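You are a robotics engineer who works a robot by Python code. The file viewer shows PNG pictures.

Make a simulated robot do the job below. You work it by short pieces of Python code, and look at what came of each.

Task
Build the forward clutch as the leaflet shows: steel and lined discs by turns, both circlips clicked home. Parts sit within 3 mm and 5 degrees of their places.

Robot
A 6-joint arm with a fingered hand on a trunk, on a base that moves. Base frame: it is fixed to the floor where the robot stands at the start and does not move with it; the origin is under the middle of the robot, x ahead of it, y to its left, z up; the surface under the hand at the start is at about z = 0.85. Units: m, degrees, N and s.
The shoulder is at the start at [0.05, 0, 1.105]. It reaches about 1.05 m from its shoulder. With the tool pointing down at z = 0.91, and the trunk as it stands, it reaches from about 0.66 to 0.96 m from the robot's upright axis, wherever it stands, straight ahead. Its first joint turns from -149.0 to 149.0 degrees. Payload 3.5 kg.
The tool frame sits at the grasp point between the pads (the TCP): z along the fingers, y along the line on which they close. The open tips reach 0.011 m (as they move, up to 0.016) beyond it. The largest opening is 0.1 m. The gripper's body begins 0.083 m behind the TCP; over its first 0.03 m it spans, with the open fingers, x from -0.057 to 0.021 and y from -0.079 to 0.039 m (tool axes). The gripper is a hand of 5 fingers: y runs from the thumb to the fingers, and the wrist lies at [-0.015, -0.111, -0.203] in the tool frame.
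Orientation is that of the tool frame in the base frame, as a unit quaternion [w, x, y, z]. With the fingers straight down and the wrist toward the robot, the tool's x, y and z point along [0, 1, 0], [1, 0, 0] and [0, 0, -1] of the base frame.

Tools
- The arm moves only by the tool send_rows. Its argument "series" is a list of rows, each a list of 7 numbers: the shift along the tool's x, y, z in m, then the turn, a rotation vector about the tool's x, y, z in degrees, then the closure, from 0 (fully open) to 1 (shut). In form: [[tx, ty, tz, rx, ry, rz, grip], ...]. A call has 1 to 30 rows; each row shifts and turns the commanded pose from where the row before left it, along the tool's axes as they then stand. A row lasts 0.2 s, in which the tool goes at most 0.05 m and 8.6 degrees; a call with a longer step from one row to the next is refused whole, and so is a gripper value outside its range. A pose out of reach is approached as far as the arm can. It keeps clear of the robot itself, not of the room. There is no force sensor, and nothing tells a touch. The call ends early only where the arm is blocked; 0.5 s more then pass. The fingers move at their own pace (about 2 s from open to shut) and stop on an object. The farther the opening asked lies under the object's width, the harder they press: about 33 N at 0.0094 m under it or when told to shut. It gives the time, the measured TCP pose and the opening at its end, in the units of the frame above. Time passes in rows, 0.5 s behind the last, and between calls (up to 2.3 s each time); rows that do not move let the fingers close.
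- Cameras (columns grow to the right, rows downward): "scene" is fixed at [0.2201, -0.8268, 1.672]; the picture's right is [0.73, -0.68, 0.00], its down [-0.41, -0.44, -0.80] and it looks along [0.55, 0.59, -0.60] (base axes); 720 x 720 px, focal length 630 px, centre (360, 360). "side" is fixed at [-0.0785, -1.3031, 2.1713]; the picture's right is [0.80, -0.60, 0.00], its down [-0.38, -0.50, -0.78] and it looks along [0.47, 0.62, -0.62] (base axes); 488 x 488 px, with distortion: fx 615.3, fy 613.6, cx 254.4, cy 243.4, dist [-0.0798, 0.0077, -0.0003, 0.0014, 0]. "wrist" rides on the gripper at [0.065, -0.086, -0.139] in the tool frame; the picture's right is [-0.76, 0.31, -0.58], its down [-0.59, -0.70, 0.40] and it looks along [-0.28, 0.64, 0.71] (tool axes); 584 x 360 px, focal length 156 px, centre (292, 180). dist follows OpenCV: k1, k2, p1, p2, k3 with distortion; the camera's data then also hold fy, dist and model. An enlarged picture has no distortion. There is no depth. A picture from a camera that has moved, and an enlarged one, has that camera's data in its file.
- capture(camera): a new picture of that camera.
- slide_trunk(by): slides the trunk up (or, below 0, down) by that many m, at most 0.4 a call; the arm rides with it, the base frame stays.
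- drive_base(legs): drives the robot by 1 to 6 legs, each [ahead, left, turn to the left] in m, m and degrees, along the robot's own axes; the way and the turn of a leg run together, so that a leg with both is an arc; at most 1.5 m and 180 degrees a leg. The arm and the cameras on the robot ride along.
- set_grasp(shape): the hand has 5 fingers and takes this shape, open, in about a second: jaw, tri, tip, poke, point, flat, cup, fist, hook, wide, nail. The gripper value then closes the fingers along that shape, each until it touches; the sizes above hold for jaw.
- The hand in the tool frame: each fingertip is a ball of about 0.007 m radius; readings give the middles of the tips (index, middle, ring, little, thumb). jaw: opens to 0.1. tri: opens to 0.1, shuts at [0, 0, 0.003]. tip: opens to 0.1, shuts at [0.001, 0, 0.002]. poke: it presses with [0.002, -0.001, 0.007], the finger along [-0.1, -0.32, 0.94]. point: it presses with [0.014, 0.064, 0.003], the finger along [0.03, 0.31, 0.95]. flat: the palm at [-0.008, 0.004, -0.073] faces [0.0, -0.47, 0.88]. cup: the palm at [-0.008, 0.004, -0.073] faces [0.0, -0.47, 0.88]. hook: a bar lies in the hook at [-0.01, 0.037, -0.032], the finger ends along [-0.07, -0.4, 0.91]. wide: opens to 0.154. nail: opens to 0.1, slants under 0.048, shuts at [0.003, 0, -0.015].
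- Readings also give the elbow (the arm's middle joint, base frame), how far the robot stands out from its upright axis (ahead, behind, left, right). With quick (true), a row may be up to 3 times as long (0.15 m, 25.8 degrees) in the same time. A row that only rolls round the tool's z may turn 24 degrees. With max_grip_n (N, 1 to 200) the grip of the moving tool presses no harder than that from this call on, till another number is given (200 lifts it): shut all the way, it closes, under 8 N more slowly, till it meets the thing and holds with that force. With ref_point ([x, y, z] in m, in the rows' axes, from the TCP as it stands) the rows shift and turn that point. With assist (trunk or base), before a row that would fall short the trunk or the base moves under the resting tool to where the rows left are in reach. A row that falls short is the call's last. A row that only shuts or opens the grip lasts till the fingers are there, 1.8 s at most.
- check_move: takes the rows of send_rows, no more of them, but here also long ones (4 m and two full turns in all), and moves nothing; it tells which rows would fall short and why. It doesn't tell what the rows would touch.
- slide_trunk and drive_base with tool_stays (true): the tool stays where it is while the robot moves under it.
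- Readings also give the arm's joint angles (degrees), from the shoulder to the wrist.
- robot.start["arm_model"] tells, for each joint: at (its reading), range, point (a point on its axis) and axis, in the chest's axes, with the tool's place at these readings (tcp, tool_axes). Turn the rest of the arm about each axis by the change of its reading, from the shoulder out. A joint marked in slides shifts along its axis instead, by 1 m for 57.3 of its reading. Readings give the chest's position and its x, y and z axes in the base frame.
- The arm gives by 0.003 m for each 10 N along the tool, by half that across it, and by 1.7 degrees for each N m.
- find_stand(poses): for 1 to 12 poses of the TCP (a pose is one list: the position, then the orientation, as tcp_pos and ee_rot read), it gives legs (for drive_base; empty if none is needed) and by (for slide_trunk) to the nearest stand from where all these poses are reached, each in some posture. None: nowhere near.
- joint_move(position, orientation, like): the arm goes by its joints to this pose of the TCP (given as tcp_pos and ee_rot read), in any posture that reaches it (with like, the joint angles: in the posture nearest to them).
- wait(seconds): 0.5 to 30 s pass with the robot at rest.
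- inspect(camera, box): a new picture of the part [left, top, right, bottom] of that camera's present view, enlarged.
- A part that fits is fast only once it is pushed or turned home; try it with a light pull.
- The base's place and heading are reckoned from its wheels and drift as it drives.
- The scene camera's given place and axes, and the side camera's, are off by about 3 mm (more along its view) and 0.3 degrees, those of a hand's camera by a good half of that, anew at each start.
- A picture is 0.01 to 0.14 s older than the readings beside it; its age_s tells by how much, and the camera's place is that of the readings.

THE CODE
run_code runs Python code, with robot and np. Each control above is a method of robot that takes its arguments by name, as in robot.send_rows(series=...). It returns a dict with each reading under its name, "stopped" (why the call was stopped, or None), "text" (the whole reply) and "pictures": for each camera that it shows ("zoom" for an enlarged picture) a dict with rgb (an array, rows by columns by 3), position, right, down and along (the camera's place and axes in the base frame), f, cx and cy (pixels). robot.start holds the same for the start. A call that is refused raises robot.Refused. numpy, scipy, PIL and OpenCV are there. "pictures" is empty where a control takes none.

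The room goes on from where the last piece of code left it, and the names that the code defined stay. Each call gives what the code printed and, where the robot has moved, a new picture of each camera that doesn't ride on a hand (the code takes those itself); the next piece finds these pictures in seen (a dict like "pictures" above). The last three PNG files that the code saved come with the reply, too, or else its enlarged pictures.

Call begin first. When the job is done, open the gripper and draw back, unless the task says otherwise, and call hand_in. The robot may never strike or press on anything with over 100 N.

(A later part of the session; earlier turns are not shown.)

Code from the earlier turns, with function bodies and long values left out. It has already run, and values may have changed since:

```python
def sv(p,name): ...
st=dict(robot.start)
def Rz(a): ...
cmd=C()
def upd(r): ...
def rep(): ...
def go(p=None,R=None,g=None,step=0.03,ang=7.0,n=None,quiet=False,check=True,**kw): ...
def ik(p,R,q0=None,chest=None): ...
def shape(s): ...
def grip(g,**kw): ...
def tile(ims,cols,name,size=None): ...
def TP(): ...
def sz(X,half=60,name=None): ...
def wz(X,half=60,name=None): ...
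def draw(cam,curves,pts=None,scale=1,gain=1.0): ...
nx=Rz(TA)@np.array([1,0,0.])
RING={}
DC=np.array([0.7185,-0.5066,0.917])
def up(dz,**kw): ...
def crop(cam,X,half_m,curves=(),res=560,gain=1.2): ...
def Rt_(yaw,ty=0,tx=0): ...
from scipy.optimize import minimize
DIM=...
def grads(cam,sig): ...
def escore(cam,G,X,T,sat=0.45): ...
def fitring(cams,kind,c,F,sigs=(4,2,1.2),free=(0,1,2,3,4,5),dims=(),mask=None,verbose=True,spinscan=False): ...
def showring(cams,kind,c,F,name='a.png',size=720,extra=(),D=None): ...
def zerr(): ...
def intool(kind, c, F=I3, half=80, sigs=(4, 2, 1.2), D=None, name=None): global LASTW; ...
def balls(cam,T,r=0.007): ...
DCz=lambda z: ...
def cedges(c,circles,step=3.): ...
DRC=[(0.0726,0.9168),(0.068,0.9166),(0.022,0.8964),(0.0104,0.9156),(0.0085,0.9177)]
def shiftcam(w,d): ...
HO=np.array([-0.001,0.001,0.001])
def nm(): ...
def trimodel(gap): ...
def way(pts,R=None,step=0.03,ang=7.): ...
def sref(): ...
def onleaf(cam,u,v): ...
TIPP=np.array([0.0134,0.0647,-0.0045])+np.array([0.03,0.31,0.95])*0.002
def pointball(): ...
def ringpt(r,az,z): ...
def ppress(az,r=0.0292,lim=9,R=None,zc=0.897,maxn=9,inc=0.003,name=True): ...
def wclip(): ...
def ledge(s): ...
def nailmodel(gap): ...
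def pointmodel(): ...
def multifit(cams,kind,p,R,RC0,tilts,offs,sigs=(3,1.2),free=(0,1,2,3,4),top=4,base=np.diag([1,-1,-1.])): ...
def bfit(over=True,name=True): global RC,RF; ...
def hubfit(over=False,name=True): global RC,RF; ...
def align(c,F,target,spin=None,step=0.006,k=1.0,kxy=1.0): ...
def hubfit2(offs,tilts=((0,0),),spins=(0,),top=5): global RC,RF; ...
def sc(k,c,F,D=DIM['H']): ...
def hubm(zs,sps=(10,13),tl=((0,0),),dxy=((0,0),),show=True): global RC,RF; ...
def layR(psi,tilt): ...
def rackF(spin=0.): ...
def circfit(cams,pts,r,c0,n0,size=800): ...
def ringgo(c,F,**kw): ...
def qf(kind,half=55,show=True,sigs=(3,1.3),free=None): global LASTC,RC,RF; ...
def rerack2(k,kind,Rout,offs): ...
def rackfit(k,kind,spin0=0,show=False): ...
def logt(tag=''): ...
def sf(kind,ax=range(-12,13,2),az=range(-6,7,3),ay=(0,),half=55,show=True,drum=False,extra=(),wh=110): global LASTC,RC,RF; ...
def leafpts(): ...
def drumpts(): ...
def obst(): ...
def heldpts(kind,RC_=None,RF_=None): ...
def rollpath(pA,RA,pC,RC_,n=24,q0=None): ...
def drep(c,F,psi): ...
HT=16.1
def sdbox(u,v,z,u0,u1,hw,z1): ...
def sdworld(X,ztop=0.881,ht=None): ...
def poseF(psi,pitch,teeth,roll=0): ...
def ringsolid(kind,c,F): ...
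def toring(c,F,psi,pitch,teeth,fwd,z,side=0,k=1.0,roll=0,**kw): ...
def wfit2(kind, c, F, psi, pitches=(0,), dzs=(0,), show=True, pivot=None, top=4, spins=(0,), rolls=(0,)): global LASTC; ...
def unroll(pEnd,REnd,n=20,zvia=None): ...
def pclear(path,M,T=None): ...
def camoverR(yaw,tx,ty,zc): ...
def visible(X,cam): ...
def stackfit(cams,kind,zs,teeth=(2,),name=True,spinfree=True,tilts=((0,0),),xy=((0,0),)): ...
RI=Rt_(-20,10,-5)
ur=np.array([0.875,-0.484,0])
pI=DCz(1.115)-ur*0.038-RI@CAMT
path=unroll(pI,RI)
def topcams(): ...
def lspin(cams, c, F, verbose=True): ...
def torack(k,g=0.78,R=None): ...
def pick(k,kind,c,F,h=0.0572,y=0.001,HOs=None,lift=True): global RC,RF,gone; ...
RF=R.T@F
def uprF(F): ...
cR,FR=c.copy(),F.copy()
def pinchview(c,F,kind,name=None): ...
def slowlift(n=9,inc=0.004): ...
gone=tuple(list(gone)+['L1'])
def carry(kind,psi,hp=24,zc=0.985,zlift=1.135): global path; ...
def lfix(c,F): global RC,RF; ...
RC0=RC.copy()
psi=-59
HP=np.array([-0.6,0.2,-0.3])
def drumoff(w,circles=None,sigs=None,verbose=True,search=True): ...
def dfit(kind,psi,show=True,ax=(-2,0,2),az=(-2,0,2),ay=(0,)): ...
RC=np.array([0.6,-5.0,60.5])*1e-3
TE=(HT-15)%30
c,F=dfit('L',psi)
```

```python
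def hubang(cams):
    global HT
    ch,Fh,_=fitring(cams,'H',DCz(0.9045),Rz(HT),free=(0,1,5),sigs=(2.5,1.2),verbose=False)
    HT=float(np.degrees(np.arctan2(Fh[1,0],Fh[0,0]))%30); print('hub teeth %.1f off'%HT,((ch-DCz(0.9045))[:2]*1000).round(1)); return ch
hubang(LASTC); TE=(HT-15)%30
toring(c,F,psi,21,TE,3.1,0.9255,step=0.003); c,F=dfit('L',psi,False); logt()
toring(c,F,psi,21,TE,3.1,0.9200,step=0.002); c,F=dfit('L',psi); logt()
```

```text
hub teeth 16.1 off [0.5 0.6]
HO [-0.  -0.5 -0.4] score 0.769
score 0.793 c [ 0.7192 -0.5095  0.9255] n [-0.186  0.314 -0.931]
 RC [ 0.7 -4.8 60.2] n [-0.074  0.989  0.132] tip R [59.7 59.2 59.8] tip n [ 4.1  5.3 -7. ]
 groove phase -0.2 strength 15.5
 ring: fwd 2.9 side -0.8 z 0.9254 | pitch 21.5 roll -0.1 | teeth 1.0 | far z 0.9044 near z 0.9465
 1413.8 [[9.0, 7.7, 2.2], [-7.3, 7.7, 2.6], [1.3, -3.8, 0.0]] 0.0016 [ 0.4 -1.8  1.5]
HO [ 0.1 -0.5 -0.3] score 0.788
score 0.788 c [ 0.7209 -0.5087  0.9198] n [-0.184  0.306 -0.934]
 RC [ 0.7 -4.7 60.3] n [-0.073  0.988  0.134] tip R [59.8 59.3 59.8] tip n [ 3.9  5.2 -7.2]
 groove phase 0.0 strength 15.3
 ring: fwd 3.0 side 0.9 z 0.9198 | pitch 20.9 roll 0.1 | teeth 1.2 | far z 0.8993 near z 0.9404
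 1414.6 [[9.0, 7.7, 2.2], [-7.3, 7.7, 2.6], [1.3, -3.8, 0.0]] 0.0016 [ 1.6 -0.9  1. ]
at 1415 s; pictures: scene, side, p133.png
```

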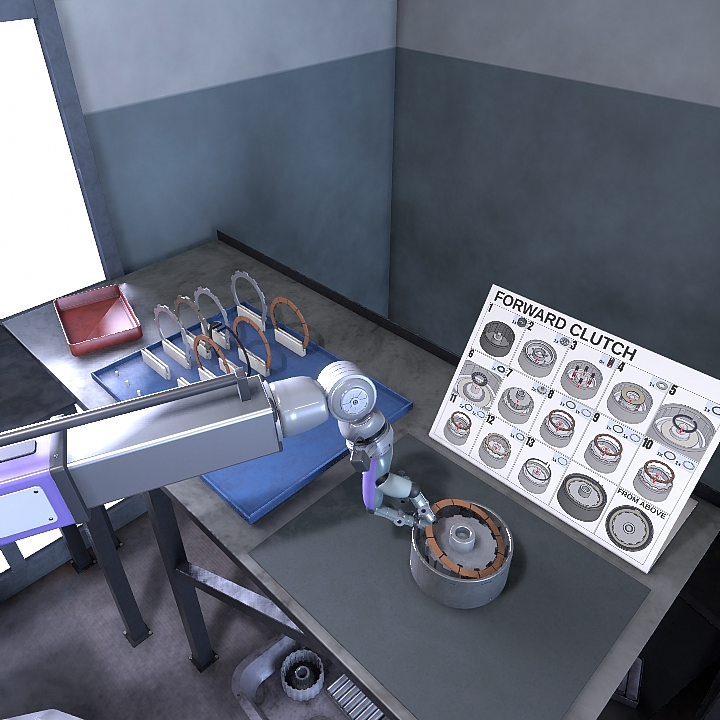

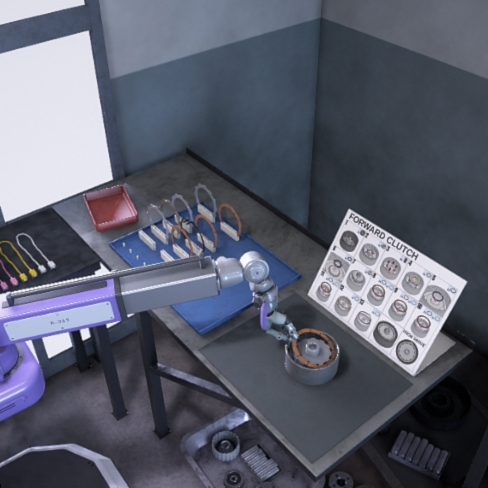

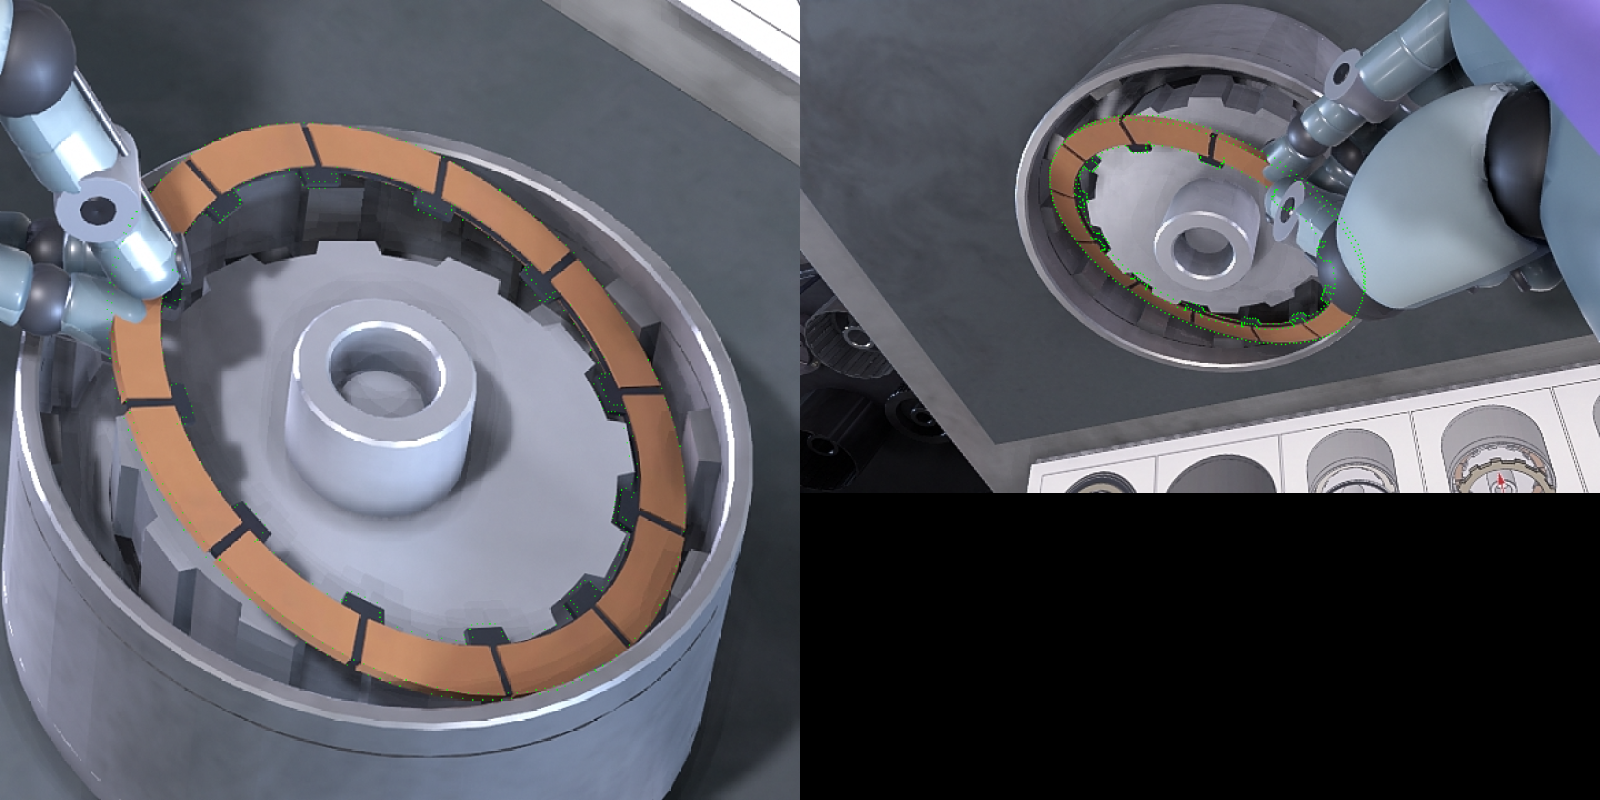

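```python
def letgo(psi,upz=0.001):
    _,d,s_=poseF(psi,0,0)
    go(cmd.p+[0,0,upz],g=0.93,n=1,quiet=True); grip(0.93); logt()
    go(cmd.p-d*0.009,step=0.003,quiet=True); go(cmd.p-d*0.015,step=0.004,quiet=True); go(cmd.p-d*0.01+[0,0,0.015],step=0.008,quiet=True); logt()
    cams=[sz(DCz(0.9),55),drumoff(wz(DCz(0.9),95),DRC[:2])]
    tile([np.clip(255*(k['rgb']/255.)**0.75,0,255).astype(np.uint8) for k in cams],2,nm(),size=900); return cams
cams=letgo(psi)
```

```text
1416.1 [[8.0, 10.7, 2.9], [-8.9, 8.4, 3.3], [0.2, -4.1, 1.2]] 0.0059 [ 1.  -0.8  0.7]
 1419.6 [[9.1, 10.1, 2.5], [-7.6, 10.8, 3.7], [0.2, -11.3, 2.6]] 0.0075 [ 1.2 -1.   1.6]
HO [-0.3  0.3 -0.7] score 0.902
at 1420 s; pictures: scene, side, p134.png
```

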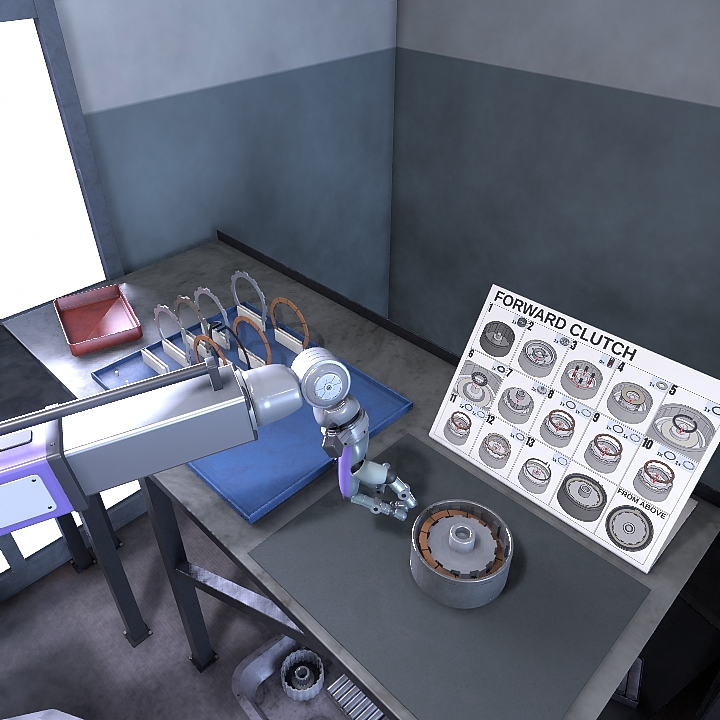

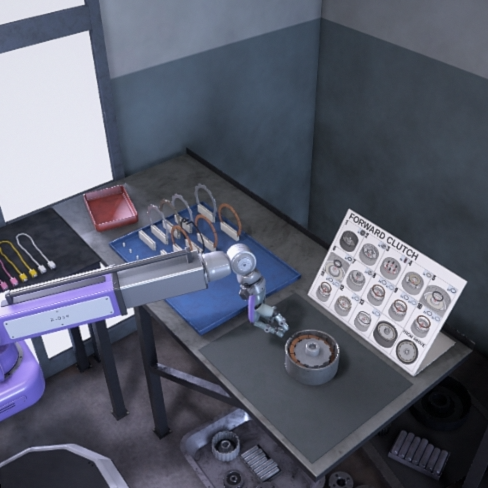

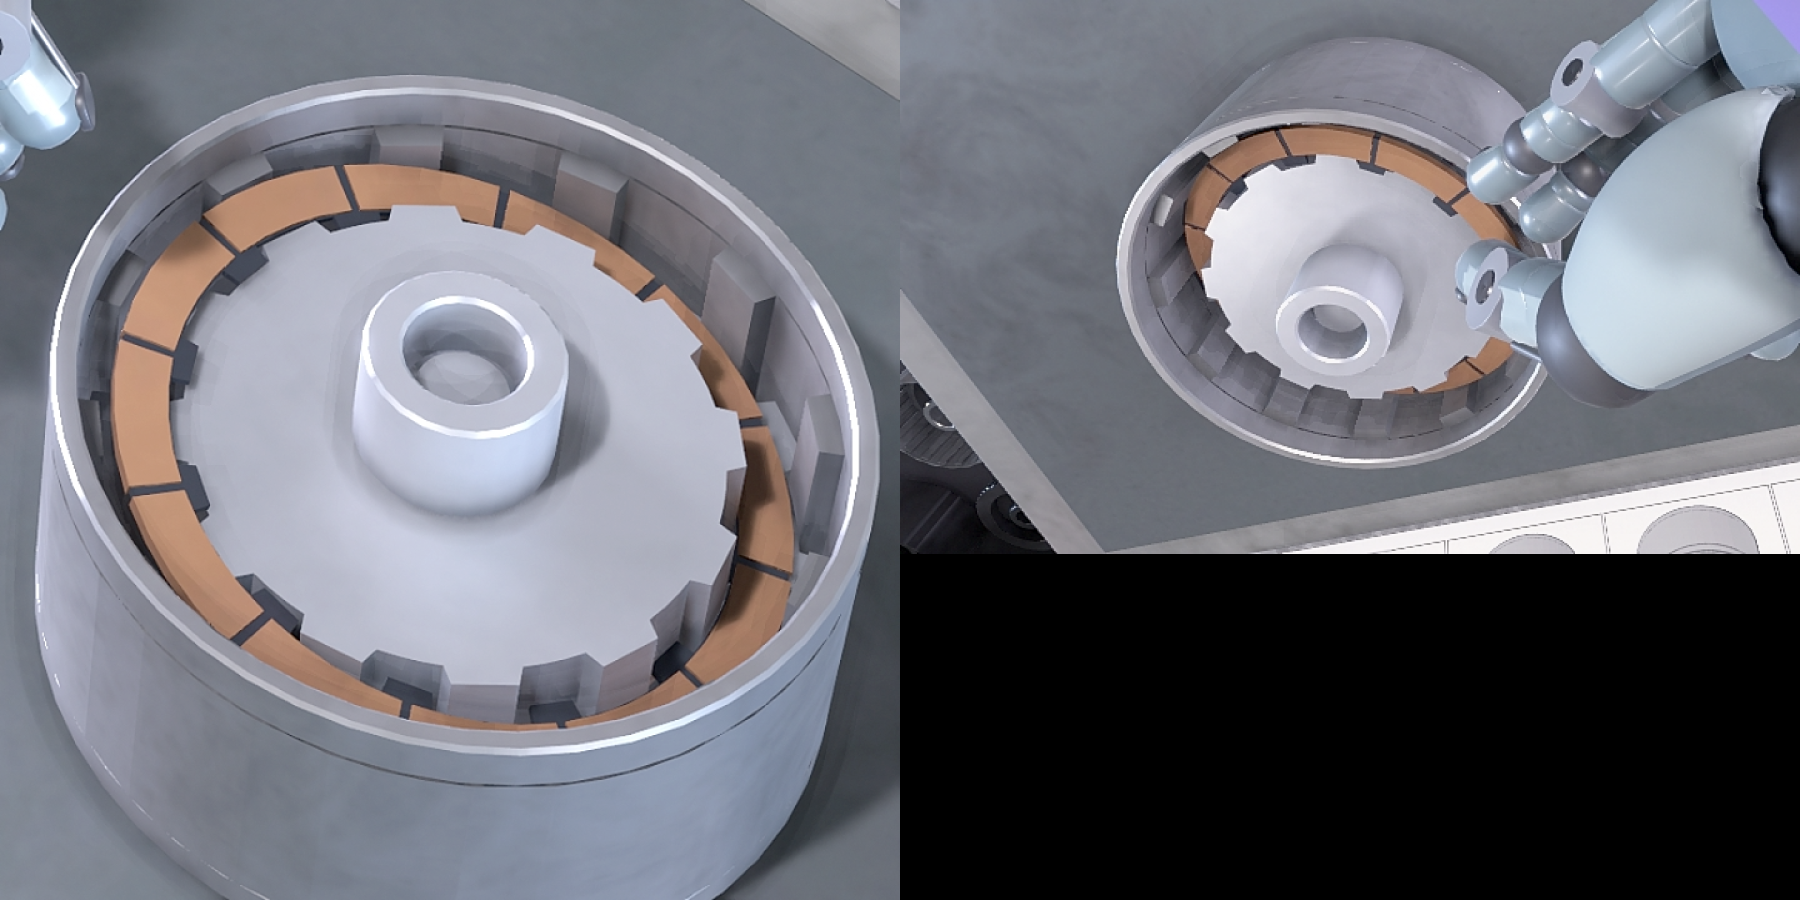

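```python
_,d,s_=poseF(psi,0,0)
tl=[(t*d[0],t*d[1]) for t in (8,9.5,11,12.5)]
c,F=stackfit(cams,'L',np.arange(0.892,0.900,0.001),teeth=(0,1,2,3),tilts=tl,xy=[(f*d[0],f*d[1]) for f in (0,1,2)],name=False)
F=lspin(cams,c,F); c,F=stackfit(cams,'L',[c[2]],teeth=(np.degrees(np.arctan2(F[1,0],F[0,0]))%30,),tilts=[np.degrees(F[:2,2])],xy=[(c[:2]-DC[:2])*1000]); drep(c,F,psi); ch=hubang(cams)
X=ringsolid('L',c,F); sd=sdworld(X,0.8835); print((sd.min(0)*1000).round(1))
sv(crop(cams[0],DCz(0.905)-d*0.052,0.025,[],res=900),nm())
```

```text
score 0.87 off 0.4 0.1 z 0.8970 tilt 5.4 -9.9 teeth 0.2
 groove phase 1.1 strength 10.5
score 0.87 off 0.6 0.2 z 0.8969 tilt 5.4 -9.8 teeth 2.3
 ring: fwd 0.2 side 0.6 z 0.8969 | pitch 11.3 roll -0.5 | teeth 1.9 | far z 0.8857 near z 0.9081
hub teeth 15.8 off [0.4 0.4]
[ 0.3 -0.6  5.  -0.7 -0. ]
at 1420 s; pictures: p135.png, p136.png
```

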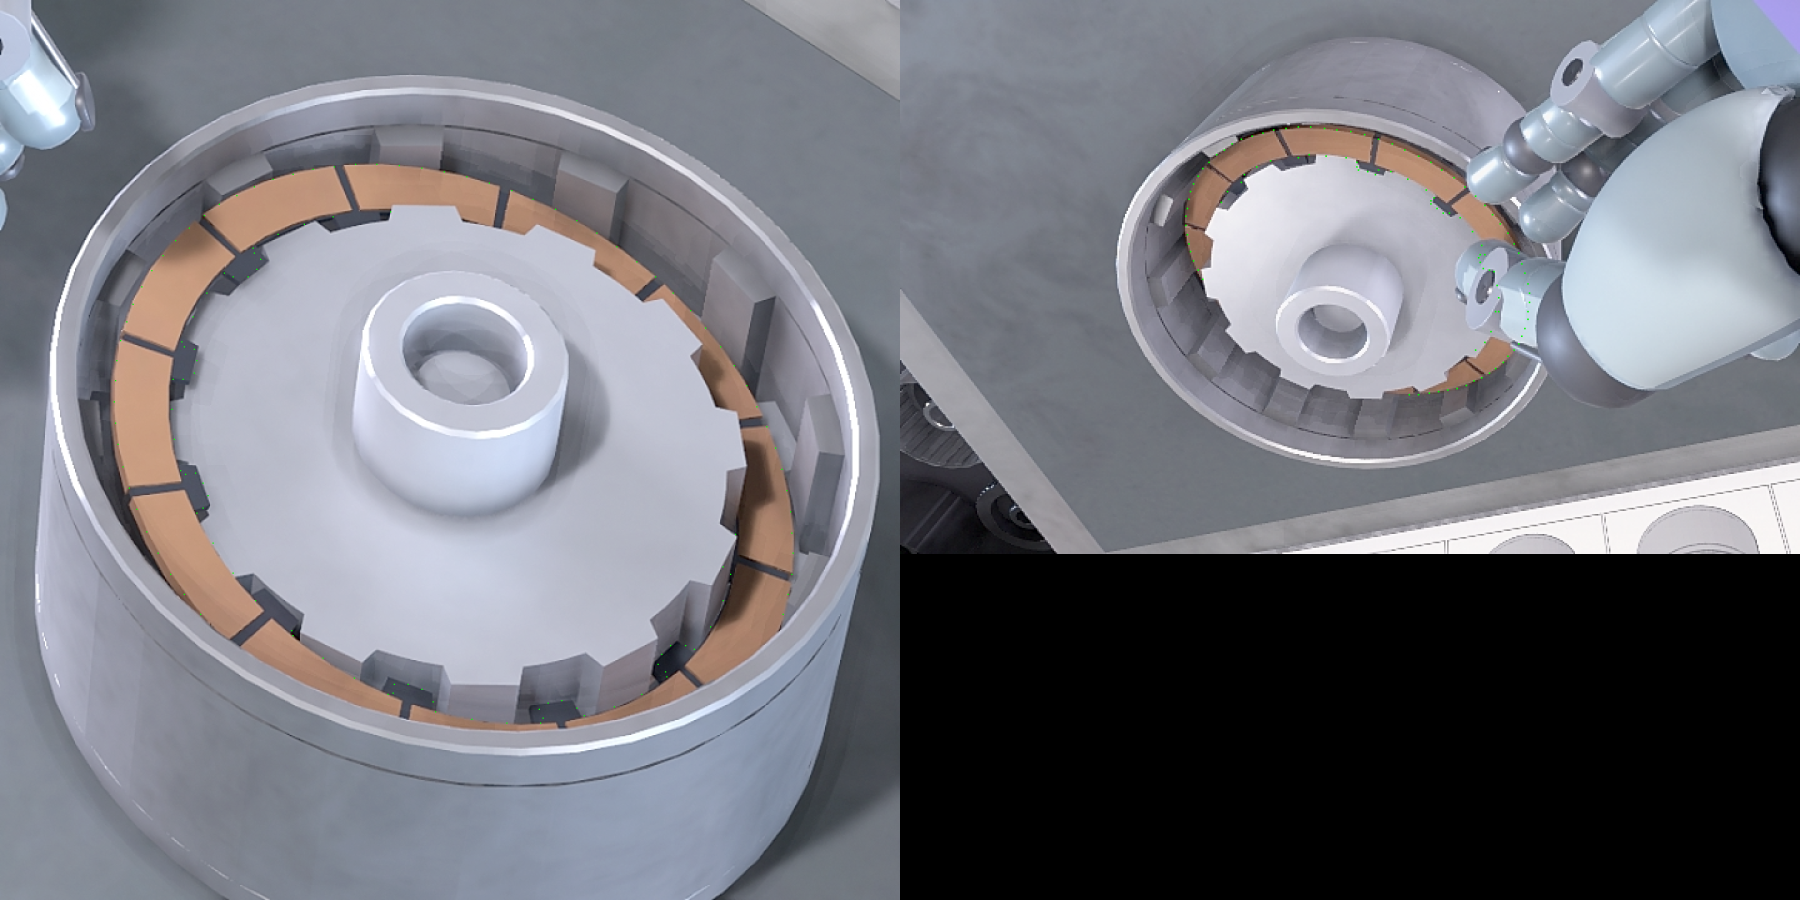

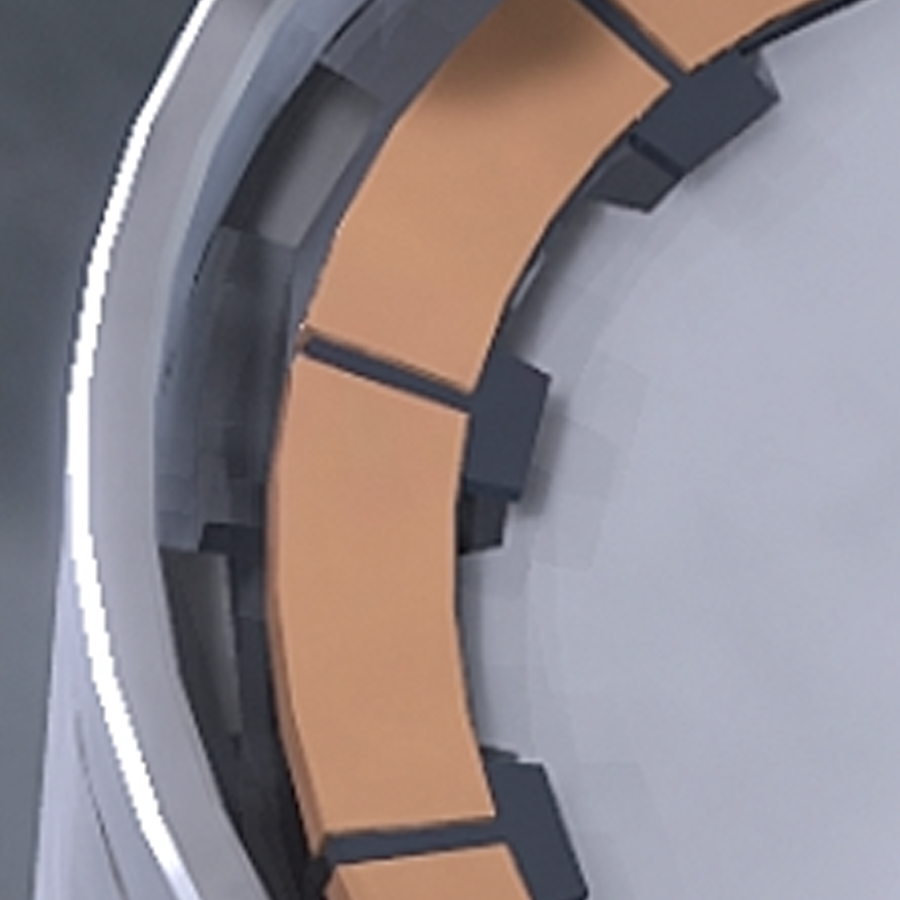

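```python
PM=pointmodel()
def pointpose(az,r,z,yaw,tx,ty=0):
    R=Rt_(yaw,ty,tx); return ringpt(r,az,z)-R@(TIPP+np.array([0.03,0.31,0.95])*0.002),R
for yaw in (-50,-30,-10):
    for tx in (-15,0,10,20):
        p_,R_=pointpose(121,0.058,0.911,yaw,tx); X=p_+PM[:,:3]@R_.T; sd=sdworld(X).min(1)-PM[:,3]
        q,m,_=ik(p_,R_,[25,95,0,10,0,-65,0])
        print(yaw,tx,(R_@np.array([0.03,0.31,0.95])).round(2),'clear %.1f'%(sd.min()*1000),(PM[sd.argmin(),:3]*1000).round(),q.round(),m.min().round(1))
```

```text
-50 -15 [ 0.37 -0.4  -0.84] clear -1.4 [ 13.  62. -13.] [ 23.  86.   0.   5. -33. -42.  43.] 5.4
-50 0 [ 0.22 -0.22 -0.95] clear 0.9 [13. 64. -8.] [ 25.  91.   0.   8. -18. -58.  30.] 7.7
-50 10 [ 0.11 -0.09 -0.99] clear 2.2 [13. 64. -8.] [ 26.  93.   0.  10. -11. -69.  26.] 9.3
-50 20 [ 0.    0.05 -1.  ] clear 3.3 [13. 65. -3.] [ 28.  95.   0.  12.  -7. -79.  23.] 7.0
-30 -15 [ 0.49 -0.25 -0.84] clear -0.9 [ 13.  62. -13.] [ 31.  86.   0.   5.   1. -33.  -1.] 4.9
-30 0 [ 0.28 -0.13 -0.95] clear 1.3 [13. 64. -8.] [ 31.  91.   0.   7.   0. -54.  -1.] 7.5
-30 10 [ 0.14 -0.04 -0.99] clear 2.4 [13. 64. -8.] [ 31.  93.   0.  10.   0. -66.  -1.] 9.3
-30 20 [-0.01  0.04 -1.  ] clear 3.3 [13. 65. -3.] [ 31.  95.   0.  12.   0. -78.  -1.] 6.8
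-10 -15 [ 0.54 -0.07 -0.84] clear 0.2 [ 13.  62. -13.] [ 38.  86.   0.   7.  33. -42. -44.] 6.6
-10 0 [ 0.31 -0.02 -0.95] clear 1.8 [13. 64. -8.] [ 36.  91.   0.   9.  18. -58. -31.] 8.8
-10 10 [ 0.14  0.01 -0.99] clear 2.7 [13. 64. -8.] [ 34.  93.   0.  11.  12. -69. -27.] 8.2
-10 20 [-0.03  0.04 -1.  ] clear 3.3 [13. 65. -3.] [ 33.  95.   0.  13.   7. -79. -24.] 5.9
at 1420 s; pictures: none, as the robot has not moved
```

```python
pP,RP=pointpose(121,0.058,0.985,-30,15)
way([(cmd.p+[0,0,0.045],cmd.R)],step=0.02)
path=unroll(pP+[0,0,0.02],RP); print(pclear(path,trimodel(12)))
way(path,step=0.03,ang=8); shape('point'); rep()
def ballrep():
    b=pointball(); print(' ball r %.1f az %.1f z %.4f zerr %.1f'%(np.linalg.norm(b[:2]-DC[:2])*1000,np.degrees(np.arctan2(b[1]-DC[1],b[0]-DC[0])),b[2],zerr()),(np.array(st['fingertips'][0])*1000).round(1)); return b
def ballto(A,step=0.008,k=1.0):
    b=pointball(); go(cmd.p+(np.array(A)-b)*k,step=step,quiet=True)
HO[:]=HP*1e-3
ballto(ringpt(0.058,121,0.935),step=0.015)
w=drumoff(wz(DCz(0.9),100)); ballrep(); s=sz(DCz(0.91),55)
b=pointball(); tile([draw(k,[balls(k,[b])]) for k in (s,w)],2,nm(),size=800)
```

```text
69.62867358290993
t 1426.8 tcp [ 0.6273 -0.4386  1.0235] err mm [ 0.7 -1.9  2.1] rot err [ 0.11 -0.14  0.3 ] gap 0.0001 q [30.9, 102.1, 0.0, 11.7, 0.7, -80.0, -1.3] trunk [-0.6, 0.11] stop None
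HO [ 0.1 -0.2 -0.3] score 0.617
 ball r 60.4 az 121.0 z 0.9344 zerr 0.7 [14.4 61.3 -4.1]
at 1428 s; pictures: scene, side, p137.png
```

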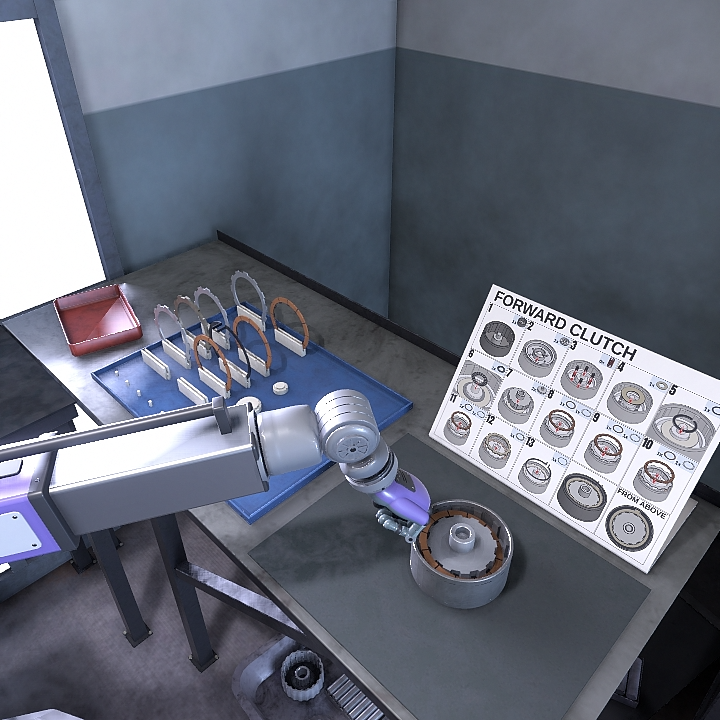

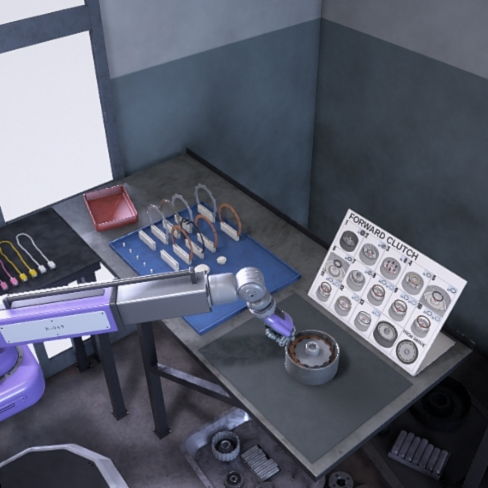

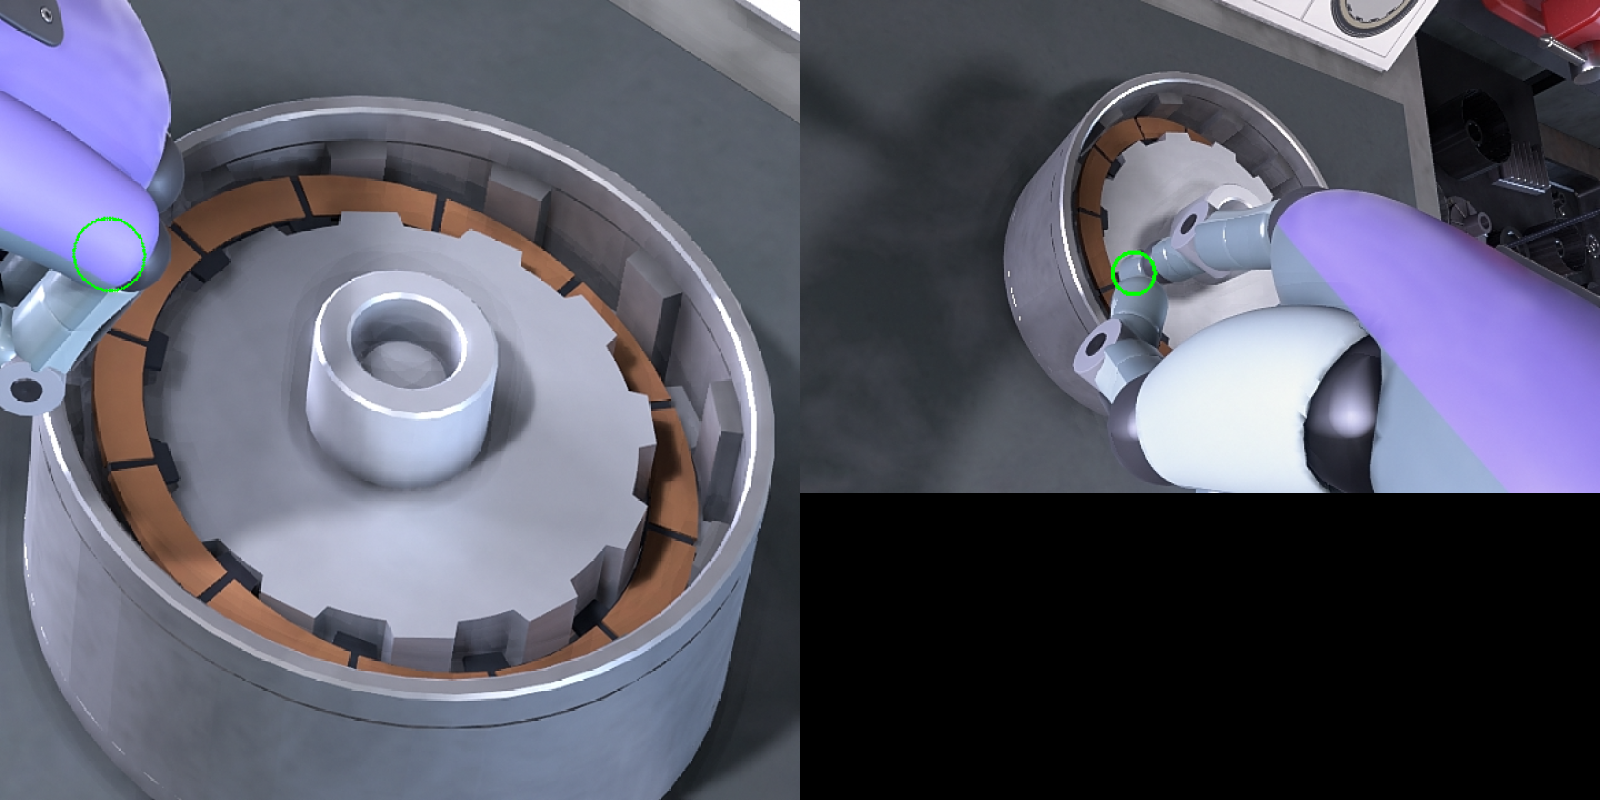

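```python
upd(robot.wait(seconds=1)); ballrep()
ballto(ringpt(0.0575,121,0.925),step=0.005); ballrep(); ballto(ringpt(0.0575,121,0.920),step=0.003); ballrep()
ims=[]; e0=1.3
for i in range(5):
    up(-0.002,step=0.002,quiet=True); ballrep(); ims.append(sz(DCz(0.905),50)['rgb'])
    if zerr()-e0>3.2: break
ims.append(wz(DCz(0.9),90)['rgb'])
tile(ims,3,nm(),size=560)
```

```text
ball r 60.4 az 121.0 z 0.9346 zerr 1.1 [14.4 61.3 -4.1]
 ball r 57.0 az 121.2 z 0.9246 zerr 0.3 [14.4 61.3 -4.1]
 ball r 58.1 az 121.4 z 0.9199 zerr 0.2 [14.4 61.3 -4.1]
 ball r 57.6 az 121.4 z 0.9184 zerr 1.2 [14.4 61.3 -4.1]
 ball r 58.1 az 121.8 z 0.9170 zerr 2.4 [14.4 61.3 -4.1]
 ball r 57.8 az 121.7 z 0.9151 zerr 2.2 [14.4 61.3 -4.1]
 ball r 57.6 az 121.6 z 0.9124 zerr 1.0 [14.4 61.3 -4.1]
 ball r 58.4 az 121.7 z 0.9103 zerr 0.9 [14.4 61.3 -4.1]
at 1434 s; pictures: scene, side, p138.png
```

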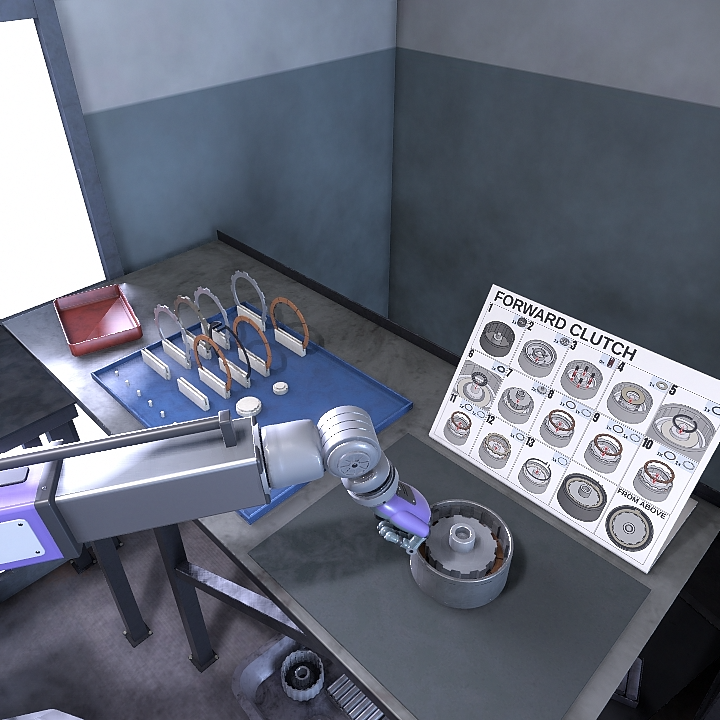

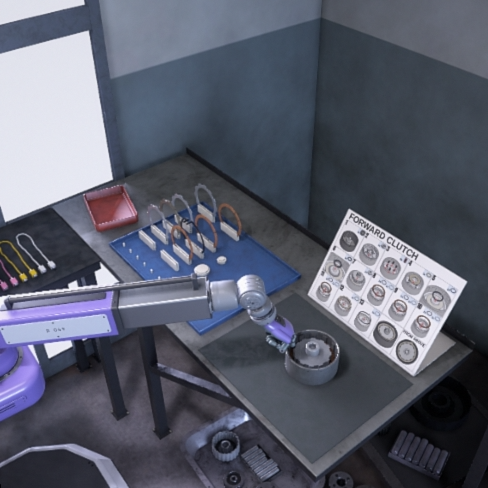

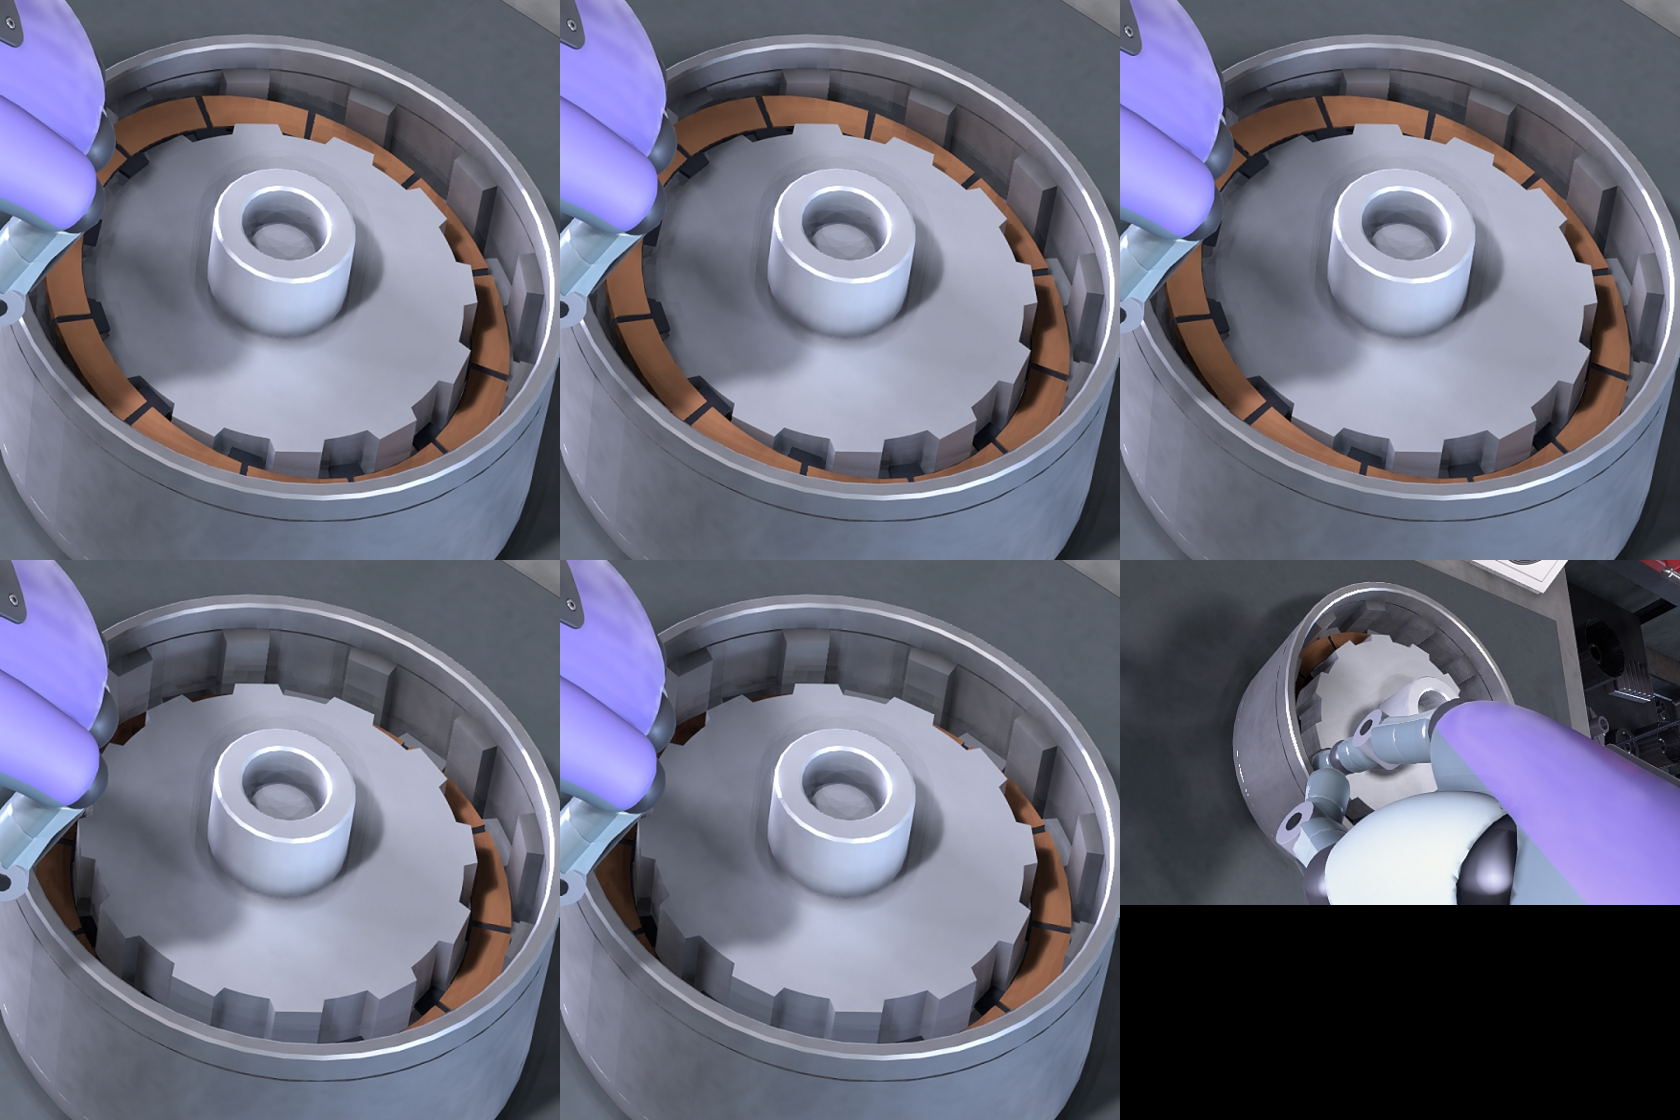

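```python
up(0.03,step=0.008,quiet=True); up(0.05,step=0.02,quiet=True); shape('tri'); grip(0.78)
pI2=pI-ur*0.012+[0,0,0.02]
def inspect_stack(kind,z0,teeth):
    way([(pI2+[0,0,0.01],RI),(pI2,RI)],step=0.03)
    w=drumoff(wz(DCz(0.885),105),DRC[:2]); cams=[sz(DCz(0.9),55),w]
    c,F=stackfit(cams,kind,np.arange(z0-0.003,z0+0.0061,0.001),teeth=teeth); hubang(cams); return c,F,cams
c,F,cams=inspect_stack('L',0.8848,(29,1,3))
```

```text
HO [-0.1  1.3  0.2] score 0.803
score 0.91 off -0.1 0.4 z 0.8852 tilt -1.0 -0.3 teeth 2.2
hub teeth 15.8 off [-0.   0.5]
at 1442 s; pictures: scene, side, p139.png
```

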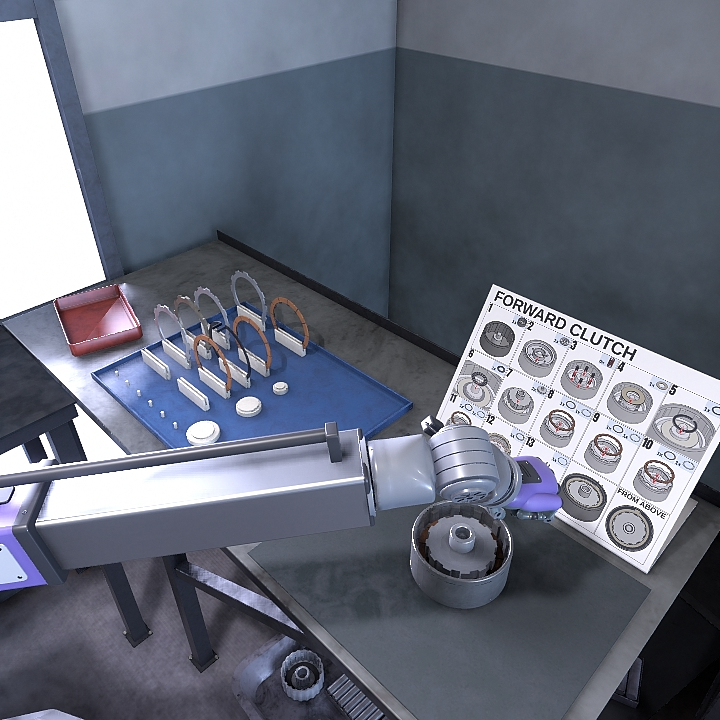

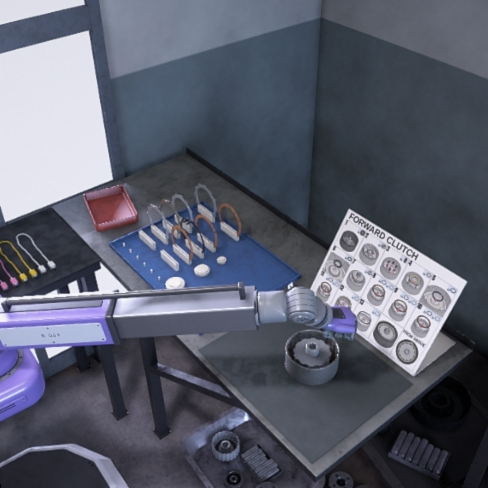

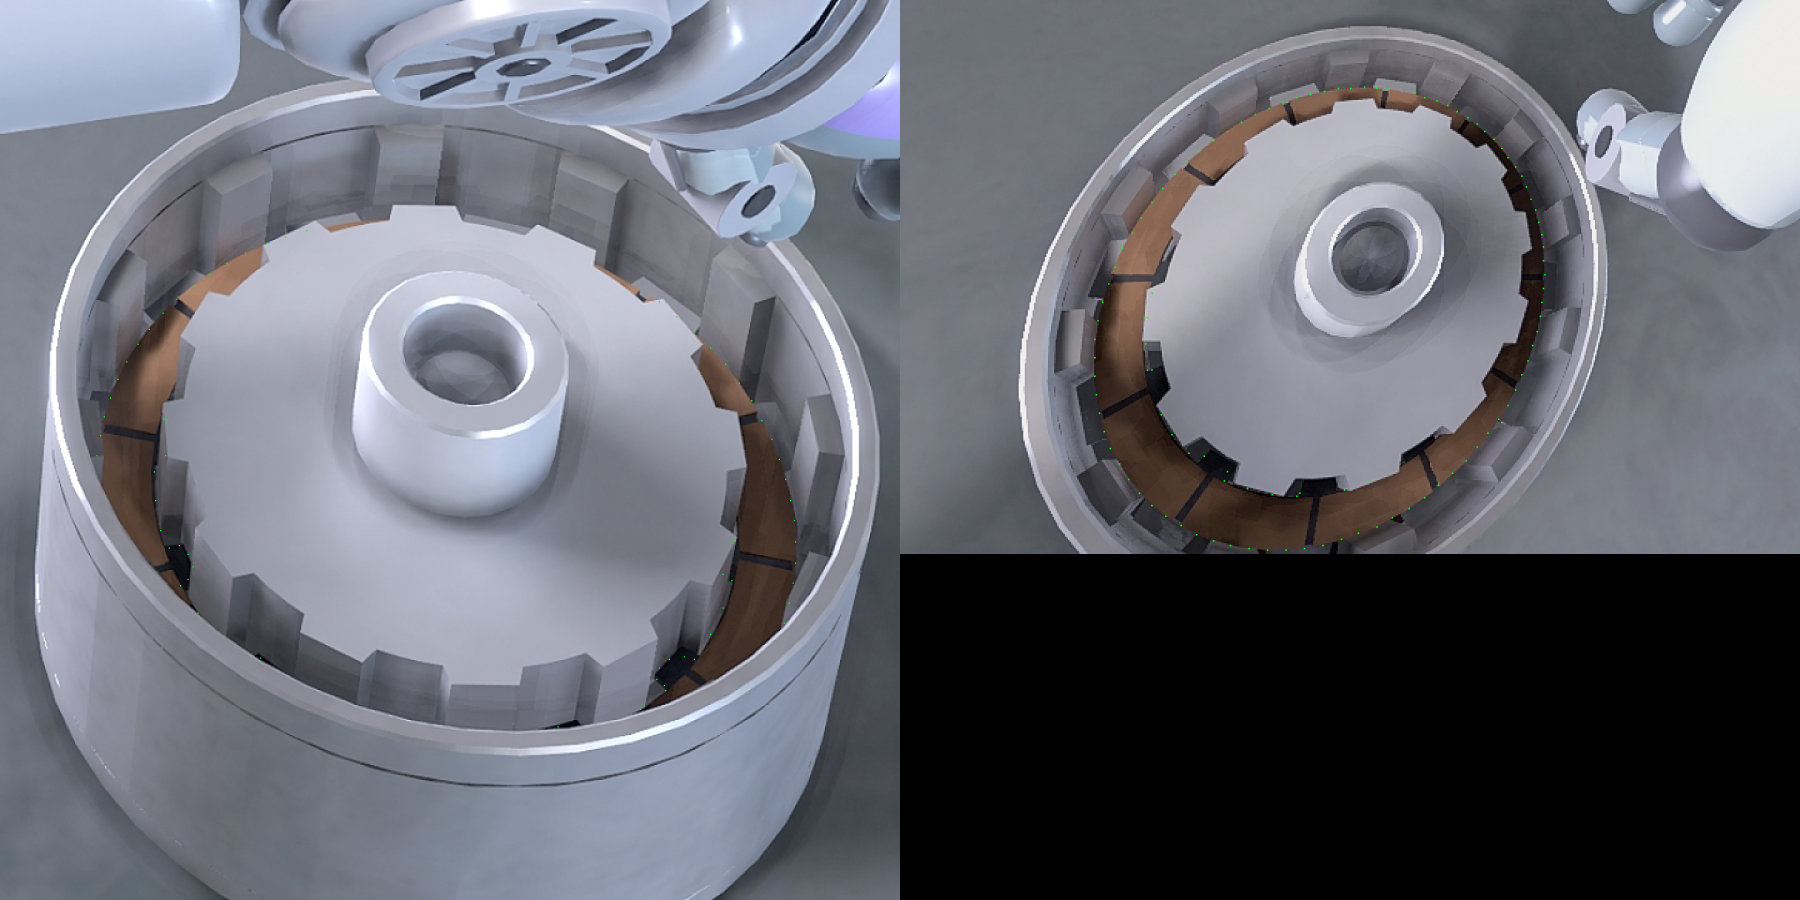

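```python
def fetch(k,kind,h=0.0597,g=0.78,R=None):
    global cR,FR
    torack(k,g=g,R=R)
    c,F,v=rackfit(k,kind)
    if kind=='L':
        cams=[sz(c,55),shiftcam(wz(c-HO,100),HO)]; F=lspin(cams,c,F)
    assert np.linalg.norm(c-RING[k])<0.006, c
    c[2]=RING[k][2]; cR,FR=c.copy(),F.copy()
    c,F=pick2(k,kind,c,F,h=h)
    return c,F
def pick2(k,kind,c,F,h=0.0597,y=0.001):
    global RC,RF
    want=np.array([0,y,h]); p,R=TP(); offs=[p+HO-cmd.p,np.array([-0.0024,0.0024,0.001])]
    tgt=lambda: c-cmd.R@want-np.mean(offs,0)
    for dz in (0.028,0.014,0.004):
        go(tgt()-cmd.R[:,2]*dz,step=0.006,quiet=True); HO[:]=cmd.p+np.mean(offs,0)-TP()[0]; intool(kind,c,F=F,half=100); offs.append(TP()[0]+HO-cmd.p)
    print('offs',(np.array(offs)*1000).round(1).tolist())
    go(tgt(),step=0.004,quiet=True); HO[:]=cmd.p+np.mean(offs,0)-TP()[0]
    grip(0.88); grip(0.95); grip(1.0,max_grip_n=200); upd(robot.wait(seconds=1.5)); logt()
    t=np.array(st['fingertips'])
    if (t[0,1]+t[1,1])/2-t[4,1]>0.0115+DIM[kind]['t']: raise RuntimeError('not shut')
    p,R=TP(); RC=want.copy(); RF=R.T@F
    c,F=sf(kind,ax=(-2,0,2),az=(0,),show=False); pinchview(c,F,kind)
    print('lean at top %.1f mm'%(-F[2,2]*0.11*1000))
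    return c,F
c,F=fetch('S2','S')
```

```text
hand off [0.6 0.4 3.7] score 0.780
ring c [0.6748 0.2444 0.919 ] n [0.999 0.039 0.001] score 0.737 {}
in tool [ -0.8   0.2 100. ] HO [-2.2  2.6  4.7] tilt 0.0 twist 0.2 spin -0.3
in tool [ 0.2 -1.6 83.7] HO [-0.2  2.9 -2.1]
in tool [ 0.2  3.2 76.1] HO [-3.1  2.2  3.6]
in tool [ 0.7 -0.5 62.1] HO [-0.6  1.7 -0.4]
offs [[-2.6, 2.7, 5.9], [-2.4, 2.4, 1.0], [-0.0, 2.4, -0.5], [-4.1, 2.3, 4.5], [-0.8, 1.8, 1.2]]
 1455.9 [[4.2, 7.3, 2.0], [-8.9, 6.7, 3.0], [-0.5, -4.1, 1.0]] 0.0032 [0.  0.9 3.1]
score 0.717 c [0.6756 0.2426 0.9192] n [ 0.999  0.034 -0.025]
 RC [-1.7  1.6 59.7] n [-0.     1.     0.025] tip R [58.1 57.3 58.5] tip n [ 4.2  3.6 -7.2]
true tips R [56.1 55.3 56.5]
lean at top 2.7 mm
at 1456 s; pictures: scene, side, p140.png
```

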